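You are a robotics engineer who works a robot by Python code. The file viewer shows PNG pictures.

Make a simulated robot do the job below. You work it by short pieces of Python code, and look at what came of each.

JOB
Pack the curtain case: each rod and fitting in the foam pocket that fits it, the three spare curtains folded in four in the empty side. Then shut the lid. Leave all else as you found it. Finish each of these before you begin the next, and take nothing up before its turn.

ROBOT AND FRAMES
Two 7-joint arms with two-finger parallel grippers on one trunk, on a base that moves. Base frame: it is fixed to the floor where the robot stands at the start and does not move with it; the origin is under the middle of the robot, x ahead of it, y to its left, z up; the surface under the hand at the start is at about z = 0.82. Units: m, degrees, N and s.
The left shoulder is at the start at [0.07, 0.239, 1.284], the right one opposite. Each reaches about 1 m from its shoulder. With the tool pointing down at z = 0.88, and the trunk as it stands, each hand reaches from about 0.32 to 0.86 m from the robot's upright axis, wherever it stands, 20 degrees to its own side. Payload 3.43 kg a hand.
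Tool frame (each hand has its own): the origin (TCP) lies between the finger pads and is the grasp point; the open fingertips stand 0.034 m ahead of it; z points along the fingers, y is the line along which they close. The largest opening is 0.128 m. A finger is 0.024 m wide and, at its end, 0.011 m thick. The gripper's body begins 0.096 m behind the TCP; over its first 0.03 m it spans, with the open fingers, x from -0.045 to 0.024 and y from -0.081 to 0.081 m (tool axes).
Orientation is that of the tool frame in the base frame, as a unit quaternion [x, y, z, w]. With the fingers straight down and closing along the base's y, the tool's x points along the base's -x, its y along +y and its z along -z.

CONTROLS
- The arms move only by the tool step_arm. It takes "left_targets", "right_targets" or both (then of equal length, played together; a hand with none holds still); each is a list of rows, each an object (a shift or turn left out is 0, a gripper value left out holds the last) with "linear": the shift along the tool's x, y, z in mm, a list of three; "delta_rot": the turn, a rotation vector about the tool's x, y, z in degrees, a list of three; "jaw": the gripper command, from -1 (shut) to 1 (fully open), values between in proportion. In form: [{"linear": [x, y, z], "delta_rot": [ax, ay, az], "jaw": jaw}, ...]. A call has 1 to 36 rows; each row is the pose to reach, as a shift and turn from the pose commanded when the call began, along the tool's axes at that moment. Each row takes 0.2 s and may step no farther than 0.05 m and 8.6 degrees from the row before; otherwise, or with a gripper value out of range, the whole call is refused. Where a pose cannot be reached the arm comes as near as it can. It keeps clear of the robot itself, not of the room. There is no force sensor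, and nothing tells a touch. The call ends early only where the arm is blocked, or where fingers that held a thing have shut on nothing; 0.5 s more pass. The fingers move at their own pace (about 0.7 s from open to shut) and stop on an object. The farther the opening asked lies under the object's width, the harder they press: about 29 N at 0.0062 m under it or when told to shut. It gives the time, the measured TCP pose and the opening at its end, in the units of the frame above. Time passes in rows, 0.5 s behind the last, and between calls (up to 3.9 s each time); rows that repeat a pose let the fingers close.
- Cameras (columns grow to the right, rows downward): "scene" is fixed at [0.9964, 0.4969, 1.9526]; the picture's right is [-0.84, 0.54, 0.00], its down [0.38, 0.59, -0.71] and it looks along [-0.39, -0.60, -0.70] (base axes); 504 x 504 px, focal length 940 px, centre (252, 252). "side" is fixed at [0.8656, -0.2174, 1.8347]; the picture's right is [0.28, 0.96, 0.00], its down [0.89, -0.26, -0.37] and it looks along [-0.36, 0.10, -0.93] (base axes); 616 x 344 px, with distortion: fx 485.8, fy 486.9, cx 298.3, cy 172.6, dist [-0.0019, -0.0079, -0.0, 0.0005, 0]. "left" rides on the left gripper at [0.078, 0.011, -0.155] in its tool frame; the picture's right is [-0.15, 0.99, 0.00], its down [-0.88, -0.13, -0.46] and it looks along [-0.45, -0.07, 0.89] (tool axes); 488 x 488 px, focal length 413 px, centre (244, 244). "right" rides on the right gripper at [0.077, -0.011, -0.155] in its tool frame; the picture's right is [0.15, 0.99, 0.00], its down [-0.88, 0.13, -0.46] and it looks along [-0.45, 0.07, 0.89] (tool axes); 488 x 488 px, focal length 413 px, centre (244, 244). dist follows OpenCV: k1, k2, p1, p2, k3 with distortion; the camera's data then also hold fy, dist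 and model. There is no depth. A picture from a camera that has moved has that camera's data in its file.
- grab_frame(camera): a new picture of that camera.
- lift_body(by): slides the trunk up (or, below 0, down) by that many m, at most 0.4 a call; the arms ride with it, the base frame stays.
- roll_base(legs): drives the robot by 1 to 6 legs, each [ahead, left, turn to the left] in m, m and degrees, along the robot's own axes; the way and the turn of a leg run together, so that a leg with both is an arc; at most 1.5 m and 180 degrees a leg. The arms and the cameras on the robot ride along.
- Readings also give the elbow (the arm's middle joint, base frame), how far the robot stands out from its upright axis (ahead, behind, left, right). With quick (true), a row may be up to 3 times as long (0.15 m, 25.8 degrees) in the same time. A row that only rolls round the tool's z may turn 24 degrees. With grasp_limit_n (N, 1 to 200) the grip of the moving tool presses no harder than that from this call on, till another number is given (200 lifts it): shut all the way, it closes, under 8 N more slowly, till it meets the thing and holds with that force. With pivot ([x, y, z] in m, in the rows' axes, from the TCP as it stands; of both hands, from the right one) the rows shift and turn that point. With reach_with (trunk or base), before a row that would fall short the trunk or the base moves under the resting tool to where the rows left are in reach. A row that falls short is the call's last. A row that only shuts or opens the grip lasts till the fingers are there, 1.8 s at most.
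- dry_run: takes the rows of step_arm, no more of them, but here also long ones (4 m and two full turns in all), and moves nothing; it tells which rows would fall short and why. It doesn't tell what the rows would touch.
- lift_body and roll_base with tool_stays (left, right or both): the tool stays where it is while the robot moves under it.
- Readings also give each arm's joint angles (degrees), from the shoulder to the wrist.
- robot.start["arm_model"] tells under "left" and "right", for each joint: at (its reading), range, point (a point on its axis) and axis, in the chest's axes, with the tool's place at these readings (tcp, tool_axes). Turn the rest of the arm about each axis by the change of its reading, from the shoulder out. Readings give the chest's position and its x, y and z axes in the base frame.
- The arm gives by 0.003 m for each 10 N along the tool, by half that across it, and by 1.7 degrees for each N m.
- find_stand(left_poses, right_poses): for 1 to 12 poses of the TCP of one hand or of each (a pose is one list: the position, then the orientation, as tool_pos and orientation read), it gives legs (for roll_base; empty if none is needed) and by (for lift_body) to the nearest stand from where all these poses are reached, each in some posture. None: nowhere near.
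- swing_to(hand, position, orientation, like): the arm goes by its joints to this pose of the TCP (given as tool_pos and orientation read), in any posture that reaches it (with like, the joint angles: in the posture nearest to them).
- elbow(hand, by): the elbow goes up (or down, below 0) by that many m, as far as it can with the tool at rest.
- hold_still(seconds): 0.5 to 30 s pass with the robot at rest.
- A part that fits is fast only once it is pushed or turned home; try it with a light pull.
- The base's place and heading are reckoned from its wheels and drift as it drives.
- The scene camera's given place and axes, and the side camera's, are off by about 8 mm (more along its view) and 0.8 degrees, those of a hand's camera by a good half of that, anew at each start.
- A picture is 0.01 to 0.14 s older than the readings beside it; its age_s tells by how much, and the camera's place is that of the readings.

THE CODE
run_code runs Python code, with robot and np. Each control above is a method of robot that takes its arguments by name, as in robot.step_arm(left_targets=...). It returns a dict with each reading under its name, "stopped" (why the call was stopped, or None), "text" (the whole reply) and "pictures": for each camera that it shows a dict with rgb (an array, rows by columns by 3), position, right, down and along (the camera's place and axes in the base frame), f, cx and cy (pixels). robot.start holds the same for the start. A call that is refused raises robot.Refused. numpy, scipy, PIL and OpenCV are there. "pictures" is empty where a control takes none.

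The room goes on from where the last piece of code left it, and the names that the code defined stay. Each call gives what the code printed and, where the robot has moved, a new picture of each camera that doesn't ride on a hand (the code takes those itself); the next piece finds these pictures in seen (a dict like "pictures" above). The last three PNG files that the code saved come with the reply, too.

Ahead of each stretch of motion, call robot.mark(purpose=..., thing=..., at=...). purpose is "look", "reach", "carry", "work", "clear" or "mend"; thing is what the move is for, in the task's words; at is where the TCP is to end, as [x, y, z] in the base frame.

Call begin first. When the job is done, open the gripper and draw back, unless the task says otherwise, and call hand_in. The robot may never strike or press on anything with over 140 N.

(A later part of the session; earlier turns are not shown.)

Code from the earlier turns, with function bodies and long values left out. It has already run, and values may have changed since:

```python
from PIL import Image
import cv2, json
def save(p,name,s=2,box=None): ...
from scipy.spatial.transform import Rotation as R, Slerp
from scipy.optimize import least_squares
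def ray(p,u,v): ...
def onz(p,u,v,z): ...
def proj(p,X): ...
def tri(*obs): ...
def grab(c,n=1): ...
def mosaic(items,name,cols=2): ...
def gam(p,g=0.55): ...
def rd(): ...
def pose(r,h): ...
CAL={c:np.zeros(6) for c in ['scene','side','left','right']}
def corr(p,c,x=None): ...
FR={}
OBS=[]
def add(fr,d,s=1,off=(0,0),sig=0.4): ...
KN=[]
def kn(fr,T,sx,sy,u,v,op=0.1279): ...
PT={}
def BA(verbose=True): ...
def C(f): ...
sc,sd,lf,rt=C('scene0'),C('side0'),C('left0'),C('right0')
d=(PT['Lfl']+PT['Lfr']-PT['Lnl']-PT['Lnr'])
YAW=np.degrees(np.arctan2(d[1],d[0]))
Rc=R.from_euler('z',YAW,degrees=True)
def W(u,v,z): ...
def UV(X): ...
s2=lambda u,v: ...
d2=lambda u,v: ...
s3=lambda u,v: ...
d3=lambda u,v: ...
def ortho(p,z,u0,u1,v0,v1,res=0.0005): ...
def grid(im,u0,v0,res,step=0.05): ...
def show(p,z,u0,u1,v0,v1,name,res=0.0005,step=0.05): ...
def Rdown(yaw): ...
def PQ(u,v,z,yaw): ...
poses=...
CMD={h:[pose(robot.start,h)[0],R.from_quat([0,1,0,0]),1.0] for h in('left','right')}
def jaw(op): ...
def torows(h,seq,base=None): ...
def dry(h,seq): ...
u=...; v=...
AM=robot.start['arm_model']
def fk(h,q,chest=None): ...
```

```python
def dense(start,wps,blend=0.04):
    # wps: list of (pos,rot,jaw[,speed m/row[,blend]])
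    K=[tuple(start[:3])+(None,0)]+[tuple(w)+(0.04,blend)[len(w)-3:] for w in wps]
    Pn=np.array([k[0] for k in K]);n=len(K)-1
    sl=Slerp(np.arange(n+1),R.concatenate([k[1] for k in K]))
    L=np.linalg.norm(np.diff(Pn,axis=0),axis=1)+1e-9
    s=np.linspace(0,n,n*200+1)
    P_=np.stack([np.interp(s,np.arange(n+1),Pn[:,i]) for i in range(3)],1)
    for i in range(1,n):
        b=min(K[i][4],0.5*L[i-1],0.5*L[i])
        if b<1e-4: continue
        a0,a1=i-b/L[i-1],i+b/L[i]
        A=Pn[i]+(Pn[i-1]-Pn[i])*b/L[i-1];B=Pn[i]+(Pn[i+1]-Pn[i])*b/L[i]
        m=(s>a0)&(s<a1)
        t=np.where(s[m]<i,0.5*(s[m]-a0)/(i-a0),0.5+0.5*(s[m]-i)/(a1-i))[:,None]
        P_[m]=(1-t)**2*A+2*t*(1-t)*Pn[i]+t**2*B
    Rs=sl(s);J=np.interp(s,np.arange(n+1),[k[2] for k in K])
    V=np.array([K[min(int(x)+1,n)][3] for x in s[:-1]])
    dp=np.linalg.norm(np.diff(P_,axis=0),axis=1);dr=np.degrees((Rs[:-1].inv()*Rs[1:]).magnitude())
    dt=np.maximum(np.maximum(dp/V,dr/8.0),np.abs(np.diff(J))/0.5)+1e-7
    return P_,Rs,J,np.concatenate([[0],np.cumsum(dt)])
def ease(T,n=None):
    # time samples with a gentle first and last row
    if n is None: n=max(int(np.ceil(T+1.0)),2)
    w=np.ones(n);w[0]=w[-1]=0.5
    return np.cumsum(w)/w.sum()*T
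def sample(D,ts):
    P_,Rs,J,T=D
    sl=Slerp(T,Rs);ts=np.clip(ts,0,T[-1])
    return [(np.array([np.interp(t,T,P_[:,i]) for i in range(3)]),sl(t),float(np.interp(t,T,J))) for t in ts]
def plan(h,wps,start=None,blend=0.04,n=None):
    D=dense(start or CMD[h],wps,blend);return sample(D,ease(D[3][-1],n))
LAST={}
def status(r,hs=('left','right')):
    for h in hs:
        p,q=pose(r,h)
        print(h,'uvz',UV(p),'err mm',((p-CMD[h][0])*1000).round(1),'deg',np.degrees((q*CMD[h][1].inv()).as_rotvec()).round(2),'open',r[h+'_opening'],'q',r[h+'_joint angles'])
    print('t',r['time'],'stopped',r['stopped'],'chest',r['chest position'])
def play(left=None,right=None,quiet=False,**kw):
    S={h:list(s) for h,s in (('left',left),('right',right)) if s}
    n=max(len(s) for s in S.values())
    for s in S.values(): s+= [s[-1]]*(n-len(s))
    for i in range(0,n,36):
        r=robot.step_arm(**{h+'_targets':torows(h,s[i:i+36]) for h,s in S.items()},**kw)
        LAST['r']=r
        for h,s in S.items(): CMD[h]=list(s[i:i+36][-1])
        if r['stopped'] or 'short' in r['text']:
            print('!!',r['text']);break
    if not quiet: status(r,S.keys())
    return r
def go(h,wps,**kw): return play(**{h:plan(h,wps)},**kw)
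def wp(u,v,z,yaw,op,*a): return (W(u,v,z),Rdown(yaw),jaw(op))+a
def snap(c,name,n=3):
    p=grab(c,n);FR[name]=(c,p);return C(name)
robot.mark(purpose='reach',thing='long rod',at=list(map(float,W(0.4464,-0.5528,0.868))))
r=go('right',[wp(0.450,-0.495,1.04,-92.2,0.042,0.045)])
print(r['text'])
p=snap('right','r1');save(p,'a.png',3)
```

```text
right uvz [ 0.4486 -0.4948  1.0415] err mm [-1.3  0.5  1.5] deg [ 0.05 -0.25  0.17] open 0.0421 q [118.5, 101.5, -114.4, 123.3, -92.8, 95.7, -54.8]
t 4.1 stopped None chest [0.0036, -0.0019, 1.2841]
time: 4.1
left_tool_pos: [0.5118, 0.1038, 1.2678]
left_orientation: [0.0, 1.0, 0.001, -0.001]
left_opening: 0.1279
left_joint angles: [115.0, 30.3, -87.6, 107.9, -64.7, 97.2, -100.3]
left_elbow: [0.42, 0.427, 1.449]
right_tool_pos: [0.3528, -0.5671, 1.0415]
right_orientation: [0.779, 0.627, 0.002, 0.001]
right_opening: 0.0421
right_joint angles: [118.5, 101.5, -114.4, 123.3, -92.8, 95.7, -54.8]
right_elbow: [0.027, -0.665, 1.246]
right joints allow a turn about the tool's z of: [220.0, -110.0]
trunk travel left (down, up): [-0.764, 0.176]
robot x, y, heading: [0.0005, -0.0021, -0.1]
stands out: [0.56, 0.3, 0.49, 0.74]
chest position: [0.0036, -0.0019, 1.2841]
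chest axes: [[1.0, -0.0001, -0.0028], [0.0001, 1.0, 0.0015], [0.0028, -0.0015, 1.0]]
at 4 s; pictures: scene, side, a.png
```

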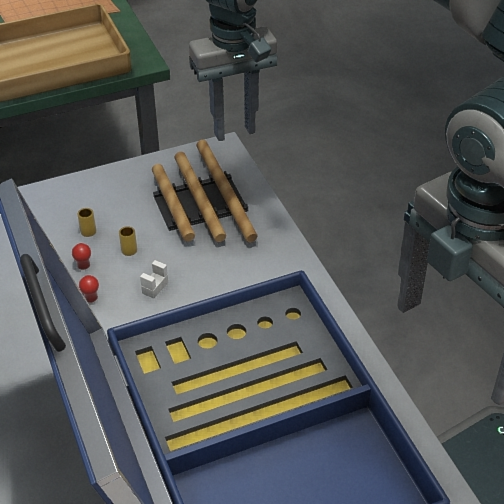

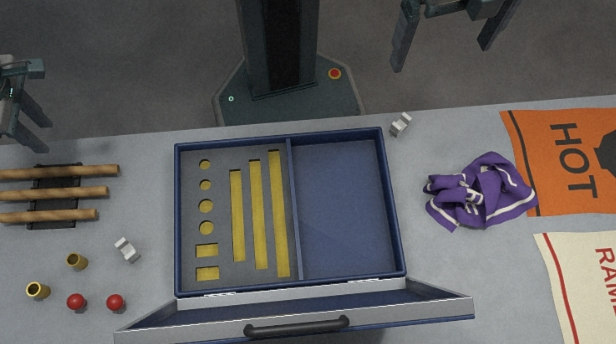

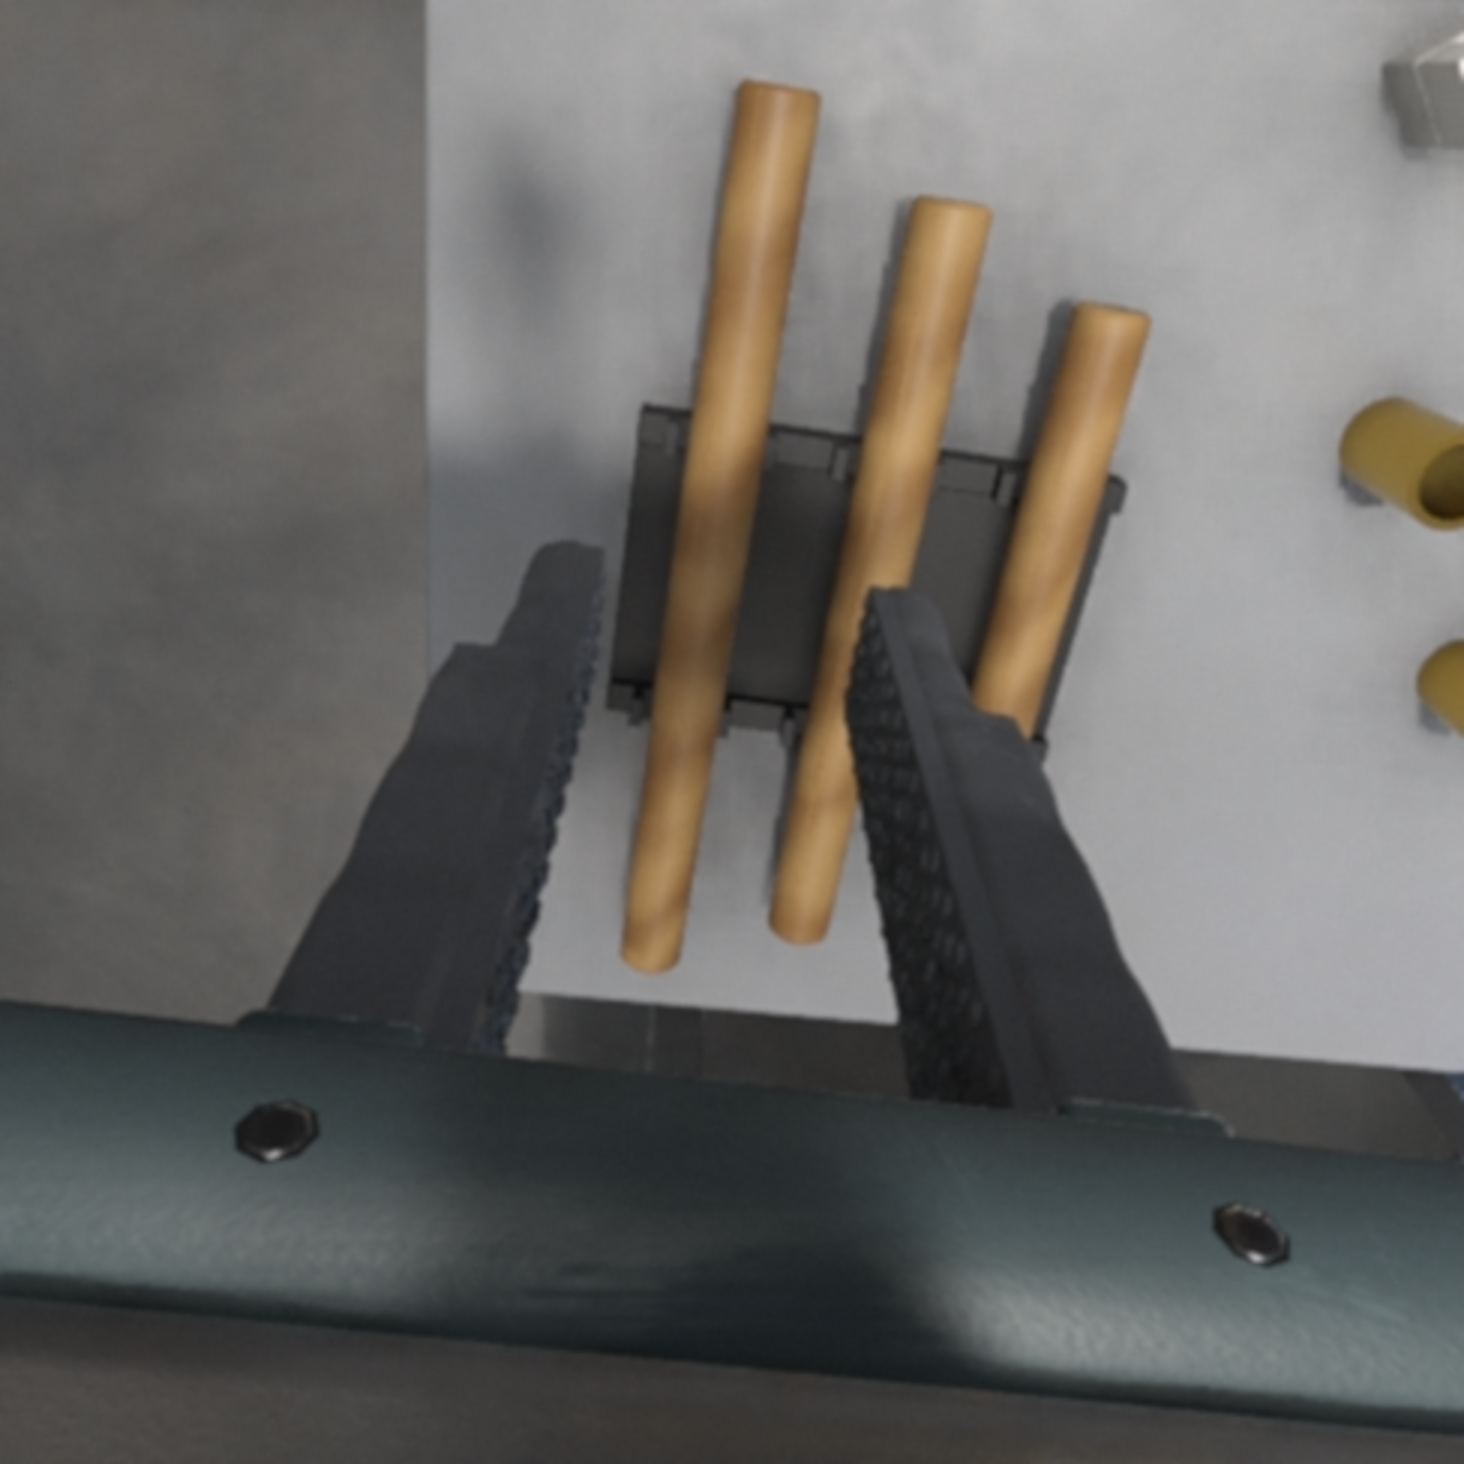

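```python
FR['scene1']=('scene',grab('scene',3));FR['side1']=('side',grab('side',3))
T1=pose(r,'right')
show(C('r1'),0.838,0.40,0.60,-0.72,-0.38,'a.png',0.00025,0.02)
mosaic([(gam(FR['scene1'][1]),(200,90,270,160),10),(gam(FR['side1'][1]),(0,100,70,170),10)],'b.png')
for sx in(1,-1):
  for sy in (1,-1):
    X=T1[0]+T1[1].apply([sx*.0115,sy*.021,.034]);print(sx,sy,(proj(C('scene1'),X)-[200,90])*10,(proj(C('side1'),X)-[-70,100])*10,proj(C('r1'),X)*3)
```

```text
1 1 [[246.7868 484.6071]] [[1183.3367  476.7067]] [[857.8154 586.4301]]
1 -1 [[486.8561 429.4951]] [[1211.7933  275.4724]] [[600.1471 550.7355]]
-1 1 [[200.7864 404.7883]] [[1059.5639  483.3104]] [[832.1906 711.9232]]
-1 -1 [[438.8079 350.7496]] [[1090.0882  281.8778]] [[587.0739 679.6671]]
at 4 s; pictures: a.png, b.png
```

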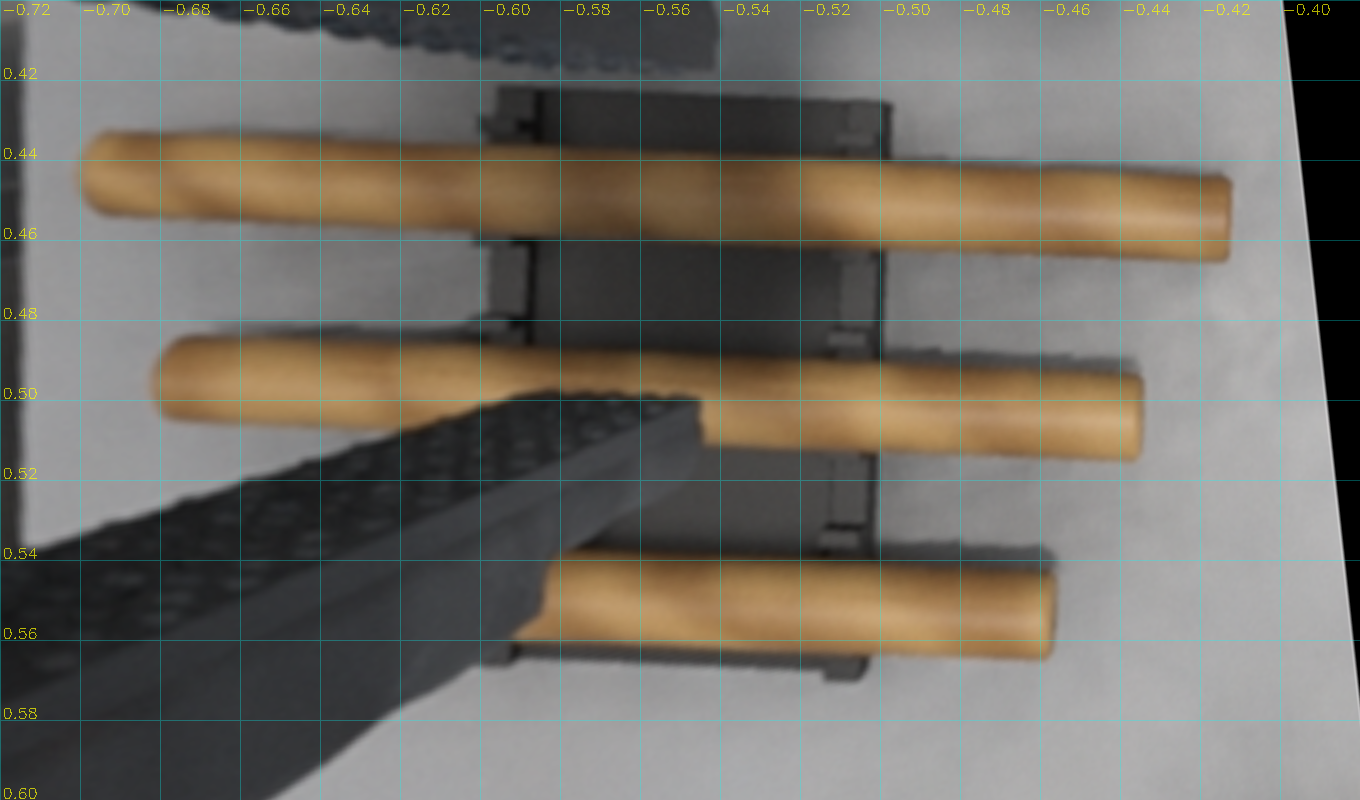

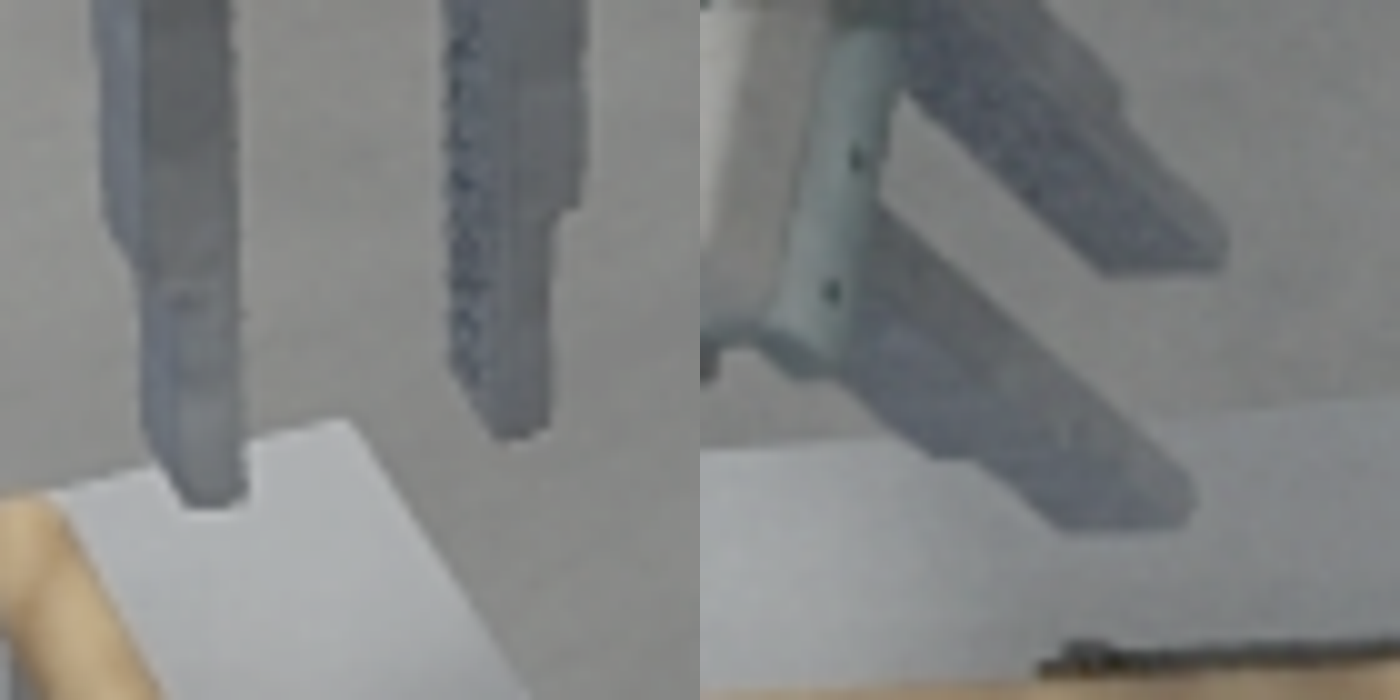

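```python
add('scene0',dict(tube1=(214,497),tube2=(462,608),ball1=(189,732),ball2=(234,927),rodL=(1211,648),rodM=(1025,648),rodS=(838,643),K1a=(634,780),K1b=(700,810),K1c=(612,912),K1d=(541,880)),6,(50,130),0.5)
add('side0',dict(tube1=(202,955),tube2=(440,778),ball1=(454,1030),ball2=(690,1034),rodL=(710,235),rodM=(645,366),rodS=(573,501),K1a=(686,690),K1b=(743,642),K1c=(817,732),K1d=(760,782)),6,(0,130),0.5)
add('r1',dict(rodL=(780,89),rodM=(952,205),rodS=(1112,311)),3,sig=0.6)
add('right0',dict(rodL=(175,40),rodM=(130,110),rodS=(86,178)),2,sig=1.0)
add('right0',dict(K1a=(62,92),K1b=(188,45)),8,(60,150),0.6)
op=0.0421
kn('scene1',T1,1,1,200+24.7,90+49.7,op);kn('scene1',T1,1,-1,200+49.4,90+44.0,op);kn('scene1',T1,-1,-1,200+44.7,90+36.7,op)
kn('side1',T1,1,-1,51.8,127.2,op);kn('side1',T1,-1,-1,40.2,127.9,op)
kn('r1',T1,1,1,871/3,588/3,op);kn('r1',T1,1,-1,604/3,548/3,op);kn('r1',T1,-1,1,845/3,712/3,op)
def BA(verbose=True):
    names=sorted({o[1] for o in OBS}); 
    names=[n for n in names if sum(o[1]==n for o in OBS)>1]
    idx={n:i for i,n in enumerate(names)}
    X0=[]
    for n in names:
        X0.append(PT[n] if n in PT else tri(*[(corr(FR[o[0]][1],FR[o[0]][0]),o[2],o[3]) for o in OBS if o[1]==n])[0])
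    cams=list(CAL)
    byf={f:[o for o in OBS if o[0]==f and o[1] in idx] for f in FR}
    used=[f for f in FR if byf[f] or any(k[0]==f for k in KN)]
    hf=[f for f in used if FR[f][0] in('left','right')]
    nh=len(hf)
    def res(x,parts=False):
        cal={c:x[6*i:6*i+6] for i,c in enumerate(cams)}
        w,zt,oo=x[24:27]; J=x[27:27+6*nh].reshape(-1,6); X=x[27+6*nh:].reshape(-1,3)
        out=[];info={}
        cp={}
        for f in used:
            c,p=FR[f]
            cp[f]=corr(p,c,cal[c])
            q=corr(p,c,cal[c]+J[hf.index(f)]) if f in hf else cp[f]
            if byf[f]:
                e=(proj(q,X[[idx[o[1]] for o in byf[f]]])-np.array([o[2:4] for o in byf[f]]))
                info[f]=e; out.append((e/np.array([[o[4]] for o in byf[f]])).ravel())
        ek=[]
        for f,T,sx,sy,op,u,v in KN:
            e=proj(cp[f],T[0]+T[1].apply([sx*w,sy*(op/2+oo),zt]))[0]-[u,v]; ek.append(e); out.append(e/0.8)
        info['kn']=np.array(ek)
        for c in cams:
            k=0.55 if c in('left','right') else 1
            out.append(cal[c]/(k*np.array([.01,.01,.01,.006,.006,.01])))
        out.append([(w-0.012)/0.001,(zt-0.034)/0.0007,oo/0.001])
        out.append((J/np.array([.001,.001,.001,.0005,.0005,.0005])).ravel())
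        fo=[i for n,i in idx.items() if n[0] in 'SMLBC']
        out.append((X[fo,2]-X[fo,2].mean())/0.0003)
        return info if parts else np.concatenate(out)
    x0=np.concatenate([CAL[c] for c in cams]+[[0.012,0.034,0],np.zeros(6*nh),np.ravel(X0)])
    s=least_squares(res,x0,loss='soft_l1',f_scale=2,x_scale=0.001)
    for i,c in enumerate(cams): CAL[c]=s.x[6*i:6*i+6]
    for n,i in idx.items(): PT[n]=s.x[27+6*nh+3*i:30+6*nh+3*i]
    if verbose:
        for c in cams: print(c,np.degrees(CAL[c][:3]),CAL[c][3:]*1000)
        print('w,zt,oo',s.x[24:27])
        for f,e in res(s.x,True).items(): print(f,'rms',np.sqrt((e**2).mean()).round(2),'max',np.abs(e).max().round(2))
    return res(s.x,True)
info=BA();print(info['kn'].round(1).tolist())
for n in PT: print(n,UV(PT[n]))
zr=np.mean([PT[k][2] for k in('rodL','rodM','rodS')])
show(C('r1'),zr,0.40,0.60,-0.72,-0.38,'a.png',0.00025,0.02)
show(C('scene0'),zr,0.40,0.60,-0.72,-0.38,'b.png',0.00025,0.02)
```

```text
scene [-0.0815 -0.3093  0.0837] [-3.1846  0.0713 -7.6497]
side [-0.3833  0.0393 -0.4585] [ 2.1964 -4.1909 -3.8706]
left [-0.1378  0.2285 -0.1727] [-4.0046 -3.2137 -4.8552]
right [-0.3251  0.0097  0.0374] [ 0.5907 -1.3993 -3.3352]
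w,zt,oo [0.0116 0.0341 0.0009]
scene0 rms 0.17 max 0.48
side0 rms 0.4 max 2.64
left0 rms 0.13 max 0.27
right0 rms 0.24 max 1.07
r1 rms 0.18 max 0.31
kn rms 0.59 max 1.69
[[1.7, -0.3], [0.9, -0.3], [1.2, 0.1], [1.2, 0.2], [-0.4, -0.4], [-0.2, -0.9], [0.5, 0.2], [0.2, 0.8], [0.0, 0.0], [-0.1, -0.0], [0.1, -0.0], [-0.0, -0.0], [-0.0, 0.1], [0.1, 0.0], [-0.2, 0.0], [-0.1, 0.0], [0.0, 0.0], [0.1, 0.1], [0.4, 0.1], [0.3, -0.5], [0.4, 0.0], [-0.2, -0.1], [-1.6, -0.3], [-1.4, 0.6], [-1.7, 0.1]]
B1fl [ 0.6678 -0.1969  0.8485]
B1fr [ 0.6678 -0.2437  0.8486]
B1nl [ 0.6417 -0.1975  0.8485]
B1nr [ 0.6412 -0.2435  0.8486]
B2fl [ 0.7158 -0.1968  0.8485]
B2fr [ 0.7159 -0.2435  0.8486]
B2nl [ 0.6896 -0.1971  0.8485]
B2nr [ 0.6892 -0.2435  0.8487]
C1 [ 0.4625 -0.2204  0.8486]
C2 [ 0.5106 -0.2204  0.8487]
C3 [ 0.5586 -0.2204  0.8486]
C4 [ 0.6065 -0.2203  0.8486]
K2a [0.3804 0.2379 0.859 ]
K2b [0.3975 0.2523 0.8605]
K2c [0.4253 0.218  0.8582]
K2d [0.4076 0.2031 0.8575]
Lfl [ 0.7239 -0.0537  0.8485]
Lfr [ 0.7238 -0.0786  0.8486]
Lnl [ 0.4411 -0.0545  0.8485]
Lnr [ 0.4411 -0.0789  0.8486]
Mfl [ 0.7038 -0.0982  0.8486]
Mfr [ 0.7037 -0.1227  0.8486]
Mnl [ 0.4611 -0.0984  0.8485]
Mnr [ 0.4614 -0.1229  0.8486]
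Sfl [ 0.6839 -0.1422  0.8486]
Sfr [ 0.6838 -0.167   0.8486]
Snl [ 0.4812 -0.1423  0.8486]
Snr [ 0.4811 -0.1668  0.8486]
pc [0.6586 0.301  0.8224]
K1a [ 0.6286 -0.4066  0.861 ]
K1b [ 0.6144 -0.3881  0.8607]
K1c [ 0.6485 -0.3617  0.8601]
K1d [ 0.6629 -0.3805  0.86  ]
ball1 [ 0.7346 -0.4806  0.8529]
ball2 [ 0.7431 -0.4032  0.8523]
rodL [ 0.4534 -0.4127  0.8412]
rodM [ 0.5024 -0.4348  0.8398]
rodS [ 0.5515 -0.4565  0.8409]
tube1 [ 0.7043 -0.56    0.8645]
tube2 [ 0.6526 -0.4857  0.8659]
at 4 s; pictures: a.png, b.png
```

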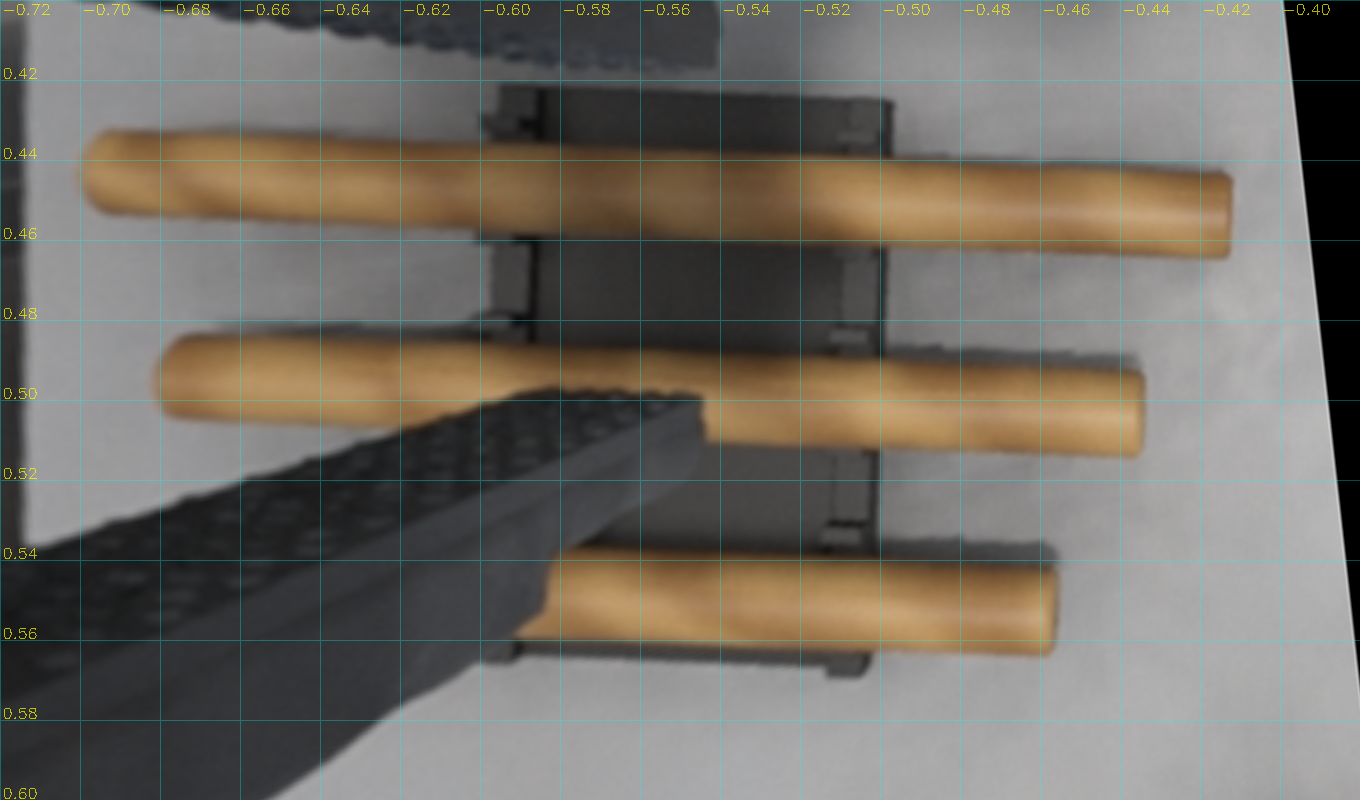

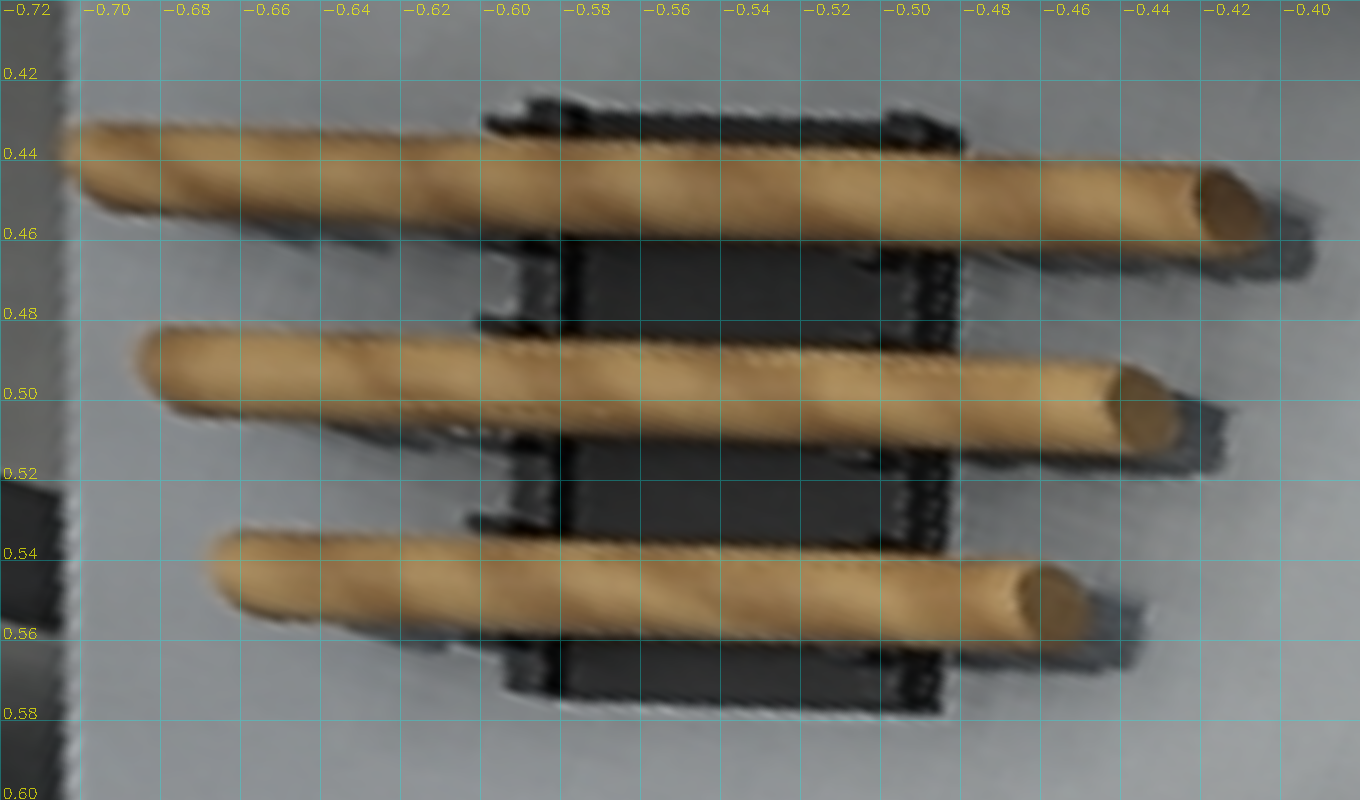

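```python
def err(h):
    r=rd();p,q=pose(r,h); return p-CMD[h][0], q*CMD[h][1].inv()
def wpc(E,u,v,z,yaw,op,*a):
    return (W(u,v,z)-E[0],E[1].inv()*Rdown(yaw),jaw(op))+a
def shut(h,op=0,**kw):
    return play(**{h:[(CMD[h][0],CMD[h][1],jaw(op))]},**kw)
E=err('right')
ROD=dict(L=(0.4482,-0.5525),M=(0.4987,-0.5545),S=(0.549,-0.5563))
u,v=ROD['L']
r=go('right',[wpc(E,u,v,0.93,-92.27,0.042,0.04),wpc(E,u,v,0.871,-92.27,0.042,0.022)])
p=snap('right','r2');save(p,'a.png',2)
```

```text
Traceback (most recent call last):
  File "code12", line 8, in <module>
    E=err('right')
  File "code12", line 3, in err
    r=rd();p,q=pose(r,h); return p-CMD[h][0], q*CMD[h][1].inv()
               ~~~~^^^^^
  File "code5", line 4, in pose
    def pose(r,h): return np.array(r[h+'_tool_pos'],float),R.from_quat(r[h+'_orientation'])
                                   ~^^^^^^^^^^^^^^^
KeyError: 'right_tool_pos'
at 4 s; pictures: none, as the robot has not moved
```

```python
def err(h):
    p,q=pose(LAST['r'],h); return p-CMD[h][0], q*CMD[h][1].inv()
E=err('right')
ROD=dict(L=(0.4482,-0.5525),M=(0.4987,-0.5545),S=(0.549,-0.5563))
u,v=ROD['L']
r=go('right',[wpc(E,u,v,0.93,-92.27,0.042,0.04),wpc(E,u,v,0.871,-92.27,0.042,0.022)])
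p=snap('right','r2');save(p,'a.png',2)
```

```text
right uvz [ 0.4482 -0.5527  0.871 ] err mm [-1.4  0.3  1.5] deg [-0.07  0.09 -0.07] open 0.0421 q [96.2, 97.6, -124.2, 109.6, -101.1, 64.3, -62.3]
t 6.1 stopped None chest [0.0034, -0.0021, 1.2833]
at 6 s; pictures: scene, side, a.png
```

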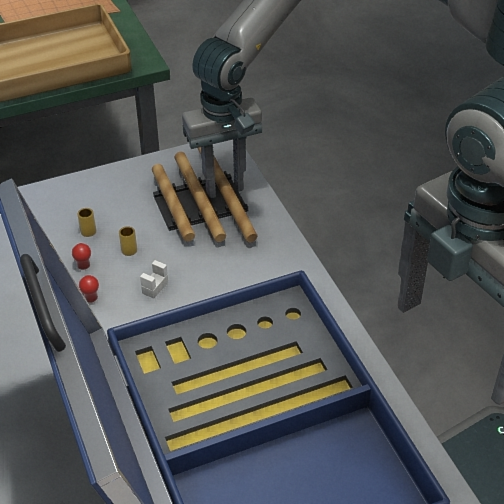

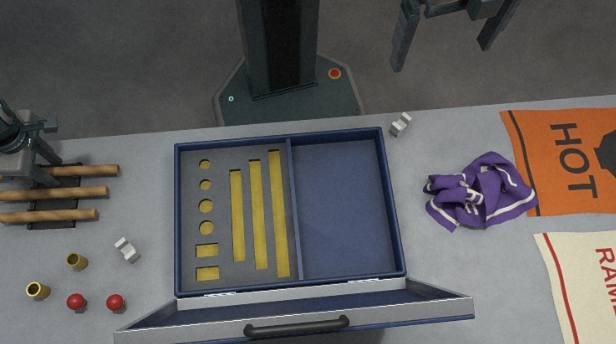

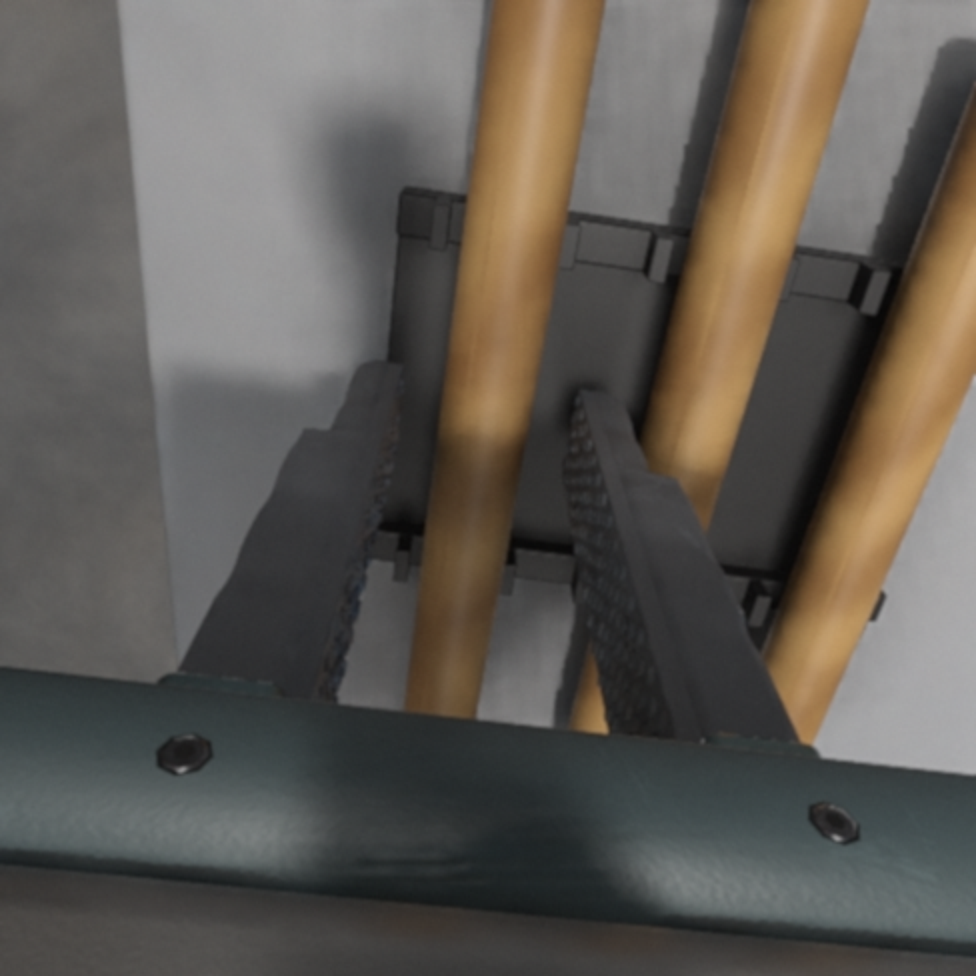

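```python
def rodedges(p,z,v,u0=0.42,u1=0.58):
    im=ortho(p,z,u0,u1,v-0.002,v+0.002,0.0002).astype(float).mean(1)
    s=(im[:,0]-im[:,2])/(im.sum(1)+30)
    m=s>0.09
    e=np.flatnonzero(np.diff(m.astype(int)))
    return u0+(e+1)*0.0002
for z in (0.839,0.8415,0.844):
    print(z)
    for f in('r1','r2','scene0','side0'): 
        e=rodedges(C(f),z,-0.52)
        print(f,e, (e[0::2]+e[1::2])/2 if len(e)%2==0 else '')
```

```text
0.839
r1 [0.438  0.4618 0.4884 0.5126 0.5384 0.5634] [0.4499 0.5005 0.5509]
r2 [0.4382 0.461  0.4882 0.5128 0.5382 0.5624] [0.4496 0.5005 0.5503]
scene0 [0.434  0.4612 0.4844 0.5118 0.5348 0.5608] [0.4476 0.4981 0.5478]
side0 [0.4332 0.4608 0.484  0.5112 0.5342 0.5608] [0.447  0.4976 0.5475]
0.8415
r1 [0.4378 0.4616 0.488  0.512  0.5376 0.5626] [0.4497 0.5    0.5501]
r2 [0.4384 0.4608 0.4876 0.512  0.5368 0.5612] [0.4496 0.4998 0.549 ]
scene0 [0.435  0.4622 0.485  0.5124 0.5356 0.5612] [0.4486 0.4987 0.5484]
side0 [0.4344 0.4618 0.485  0.512  0.535  0.5616] [0.4481 0.4985 0.5483]
0.844
r1 [0.438  0.4614 0.4878 0.5114 0.537  0.5616] [0.4497 0.4996 0.5493]
r2 [0.4384 0.4606 0.487  0.511  0.5356 0.5598] [0.4495 0.499  0.5477]
scene0 [0.4362 0.463  0.486  0.5132 0.5364 0.5624] [0.4496 0.4996 0.5494]
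side0 [0.4356 0.463  0.486  0.5128 0.5358 0.5624] [0.4493 0.4994 0.5491]
at 6 s; pictures: none, as the robot has not moved
```

```python
r=shut('right')
G=pose(r,'right')
def pc(n): return UV(np.mean([PT[n+k] for k in('nr','nl','fr','fl')],0))
u,v=ROD['L'];pu,pv,pz=pc('L');print(pu,pv,pz)
robot.mark(purpose='carry',thing='long rod',at=list(map(float,W(pu,pv,0.883))))
E=err('right')
if 0.015<r['right_opening']<0.023:
    r=go('right',[wpc(E,u,v,0.90,-92.27,0,0.025),wpc(E,u+0.01,v+0.02,0.975,-88,0,0.04),wpc(E,pu,pv-0.02,0.975,-2,0,0.045),wpc(E,pu,pv,0.905,0,0,0.03)])
p=snap('right','r3');save(p,'a.png',2)
s3_=snap('scene','scene3');d3_=snap('side','side3')
```

```text
right uvz [ 0.4485 -0.5529  0.8711] err mm [-1.1 -0.   1.6] deg [ 0.02  0.16 -0.07] open 0.0208 q [96.2, 97.5, -124.2, 109.5, -100.9, 64.3, -62.5]
t 6.9 stopped None chest [0.0036, -0.002, 1.2833]
0.582455296595407 -0.06642567186044646 0.8485667336177969
right uvz [ 0.582  -0.0651  0.9044] err mm [-1.2  1.4  1. ] deg [-0.11  0.06 -0.08] open 0.0208 q [89.0, 35.0, -111.1, 107.5, -98.0, 69.7, -95.6]
t 11.3 stopped None chest [0.0057, -0.0003, 1.2822]
at 11 s; pictures: scene, side, a.png
```

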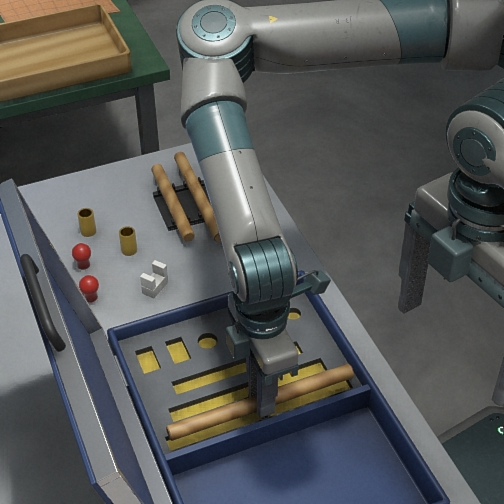

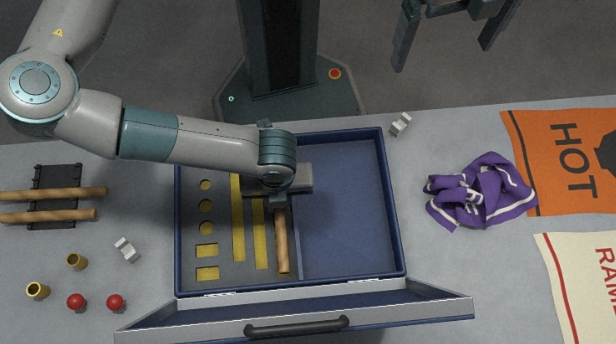

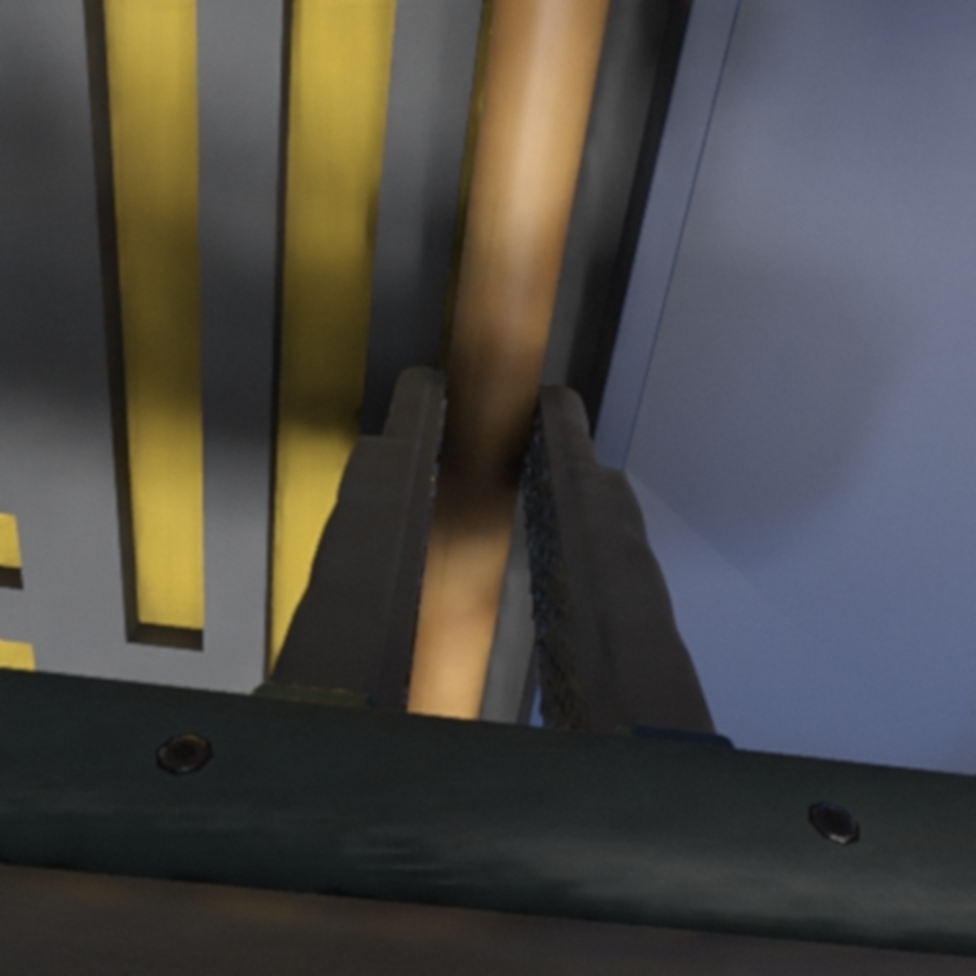

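```python
add('r3',dict(Sfr=(126,641),Sfl=(203,650),B1fl=(23,589),B1nl=(16,515),B2nl=(33,644)),2,sig=0.5)
info=BA()
for n in ['Sfr','Sfl','B1fl','Lfl','Lfr','Lnl','Lnr','rodL']: print(n,UV(PT[n]))
T3=pose(r,'right');zc=T3[0][2]+0.0-0.029
def rect(im,n,u0,v0,res,col=(255,0,0)):
    pts=np.array([UV(PT[n+k])[:2] for k in('nr','nl','fl','fr')])
    q=((pts[:,::-1]-[v0,u0])/res).round().astype(np.int32)
    cv2.polylines(im,[q],True,col,1)
def rodview(n,zc,fs,name='a.png'):
    pu,pv,pz=pc(n);ims=[]
    for f in fs:
        im=ortho(C(f),zc,0.42,0.745,pv-0.035,pv+0.035,0.00022).copy();rect(im,n,0.42,pv-0.035,0.00022);ims.append(im)
    Image.fromarray(np.concatenate(ims,1)).save(name)
rodview('L',zc,['scene3','side3','r3'])
show(C('r3'),pc('L')[2],0.48,0.72,-0.2,0.0,'b.png',0.00025,0.02)
```

```text
scene [-0.077  -0.3176  0.0934] [-2.9873  0.1415 -7.3698]
side [-0.394   0.0281 -0.4503] [ 2.2749 -4.3525 -3.7607]
left [-0.1348  0.2069 -0.1702] [-3.9194 -3.2108 -4.7259]
right [-0.3115 -0.0027  0.0303] [ 0.6666 -1.3536 -3.1927]
w,zt,oo [0.0116 0.0341 0.0008]
scene0 rms 0.17 max 0.48
side0 rms 0.4 max 2.65
left0 rms 0.13 max 0.27
right0 rms 0.26 max 1.09
r1 rms 0.17 max 0.31
r3 rms 0.2 max 0.4
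kn rms 0.59 max 1.78
Sfr [ 0.6838 -0.1672  0.8486]
Sfl [ 0.6838 -0.1426  0.8486]
B1fl [ 0.6679 -0.1975  0.8486]
Lfl [ 0.7239 -0.0539  0.8484]
Lfr [ 0.7238 -0.0788  0.8486]
Lnl [ 0.4411 -0.0546  0.8485]
Lnr [ 0.4411 -0.079   0.8485]
rodL [ 0.4534 -0.4128  0.8412]
at 11 s; pictures: a.png, b.png
```

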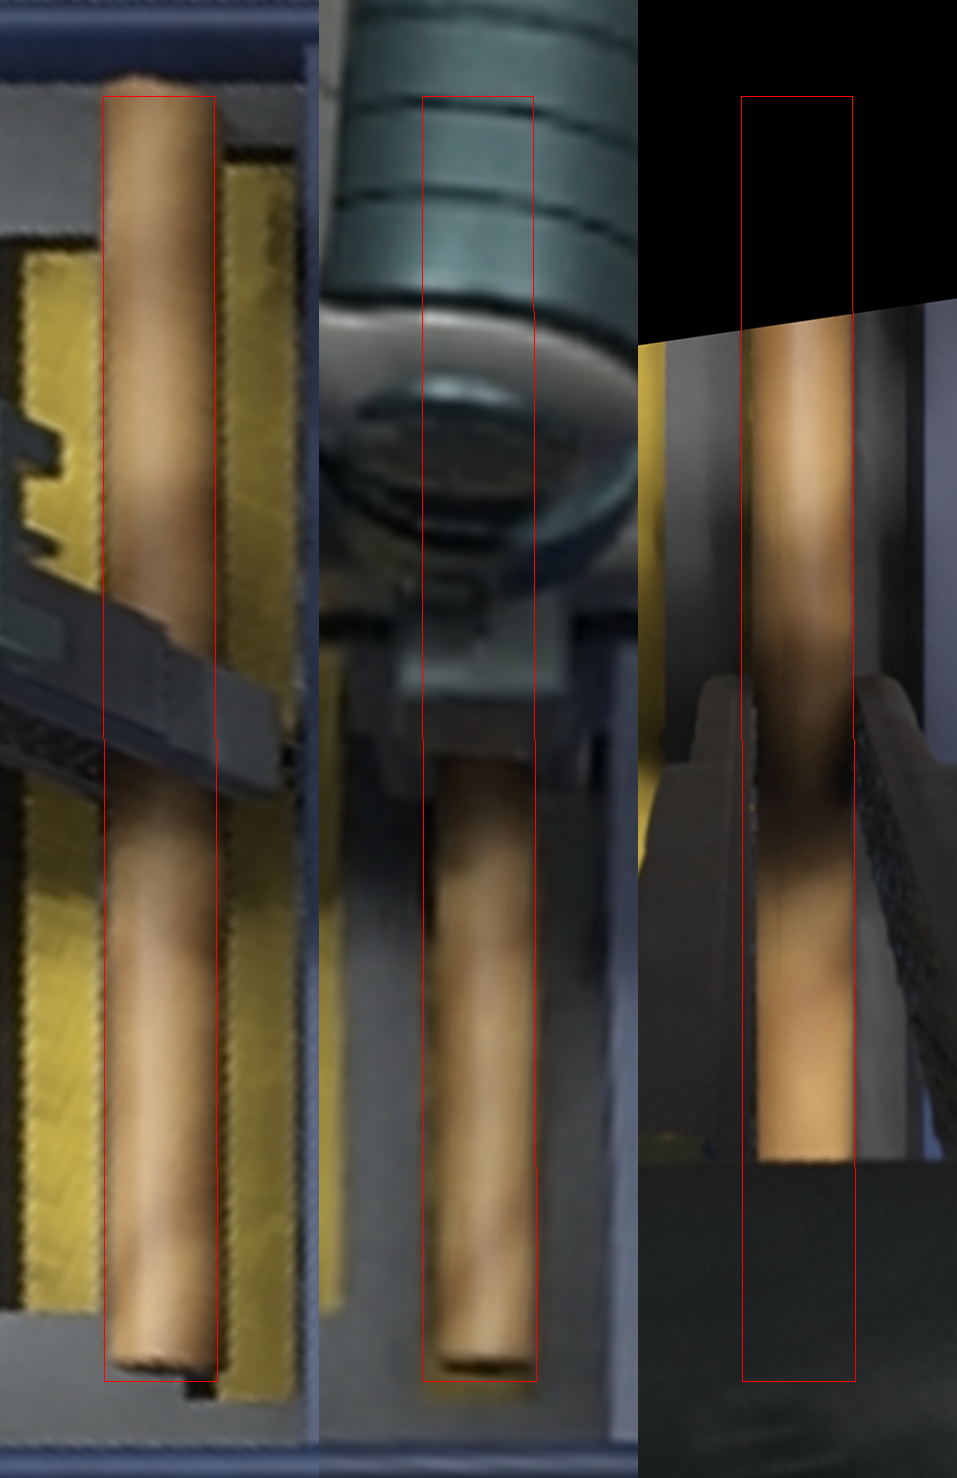

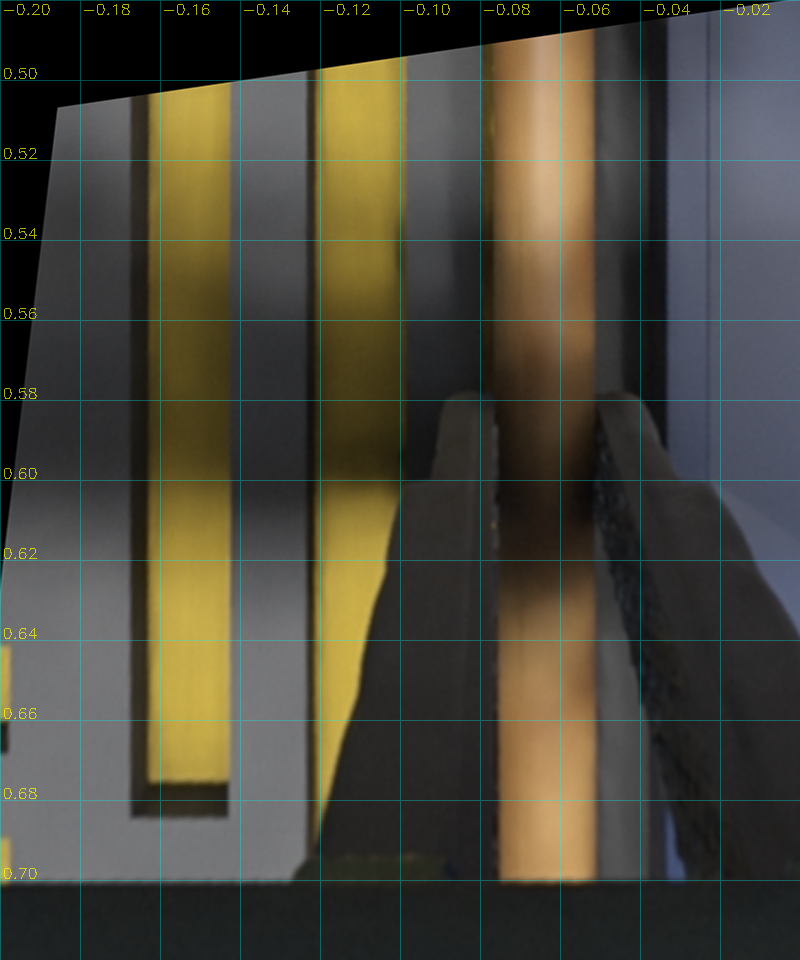

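```python
def rel(h,du,dv,dz,op=None,dyaw=0,*a):
    return (CMD[h][0]+W(du,dv,dz),R.from_euler('z',dyaw,degrees=True)*CMD[h][1],CMD[h][2] if op is None else jaw(op))+a
z=pose(LAST['r'],'right')[0][2]
r=go('right',[rel('right',0.0011,-0.0015,-0.008,None,0,0.008),rel('right',0.0011,-0.0015,0.8832-z,None,0,0.008)])
p=snap('right','r4');save(p,'a.png',2)
snap('scene','scene4');snap('side','side4')
rodview('L',pose(r,'right')[0][2]-0.028,['scene4','side4','r4'],'b.png')
```

```text
right uvz [ 0.5842 -0.0676  0.8842] err mm [-0.3  0.2  2. ] deg [-0.11  0.06 -0.2 ] open 0.0208 q [88.3, 34.5, -113.0, 106.2, -98.8, 67.5, -95.9]
t 12.5 stopped None chest [0.0056, -0.0003, 1.2797]
at 12 s; pictures: scene, side, a.png, b.png
```

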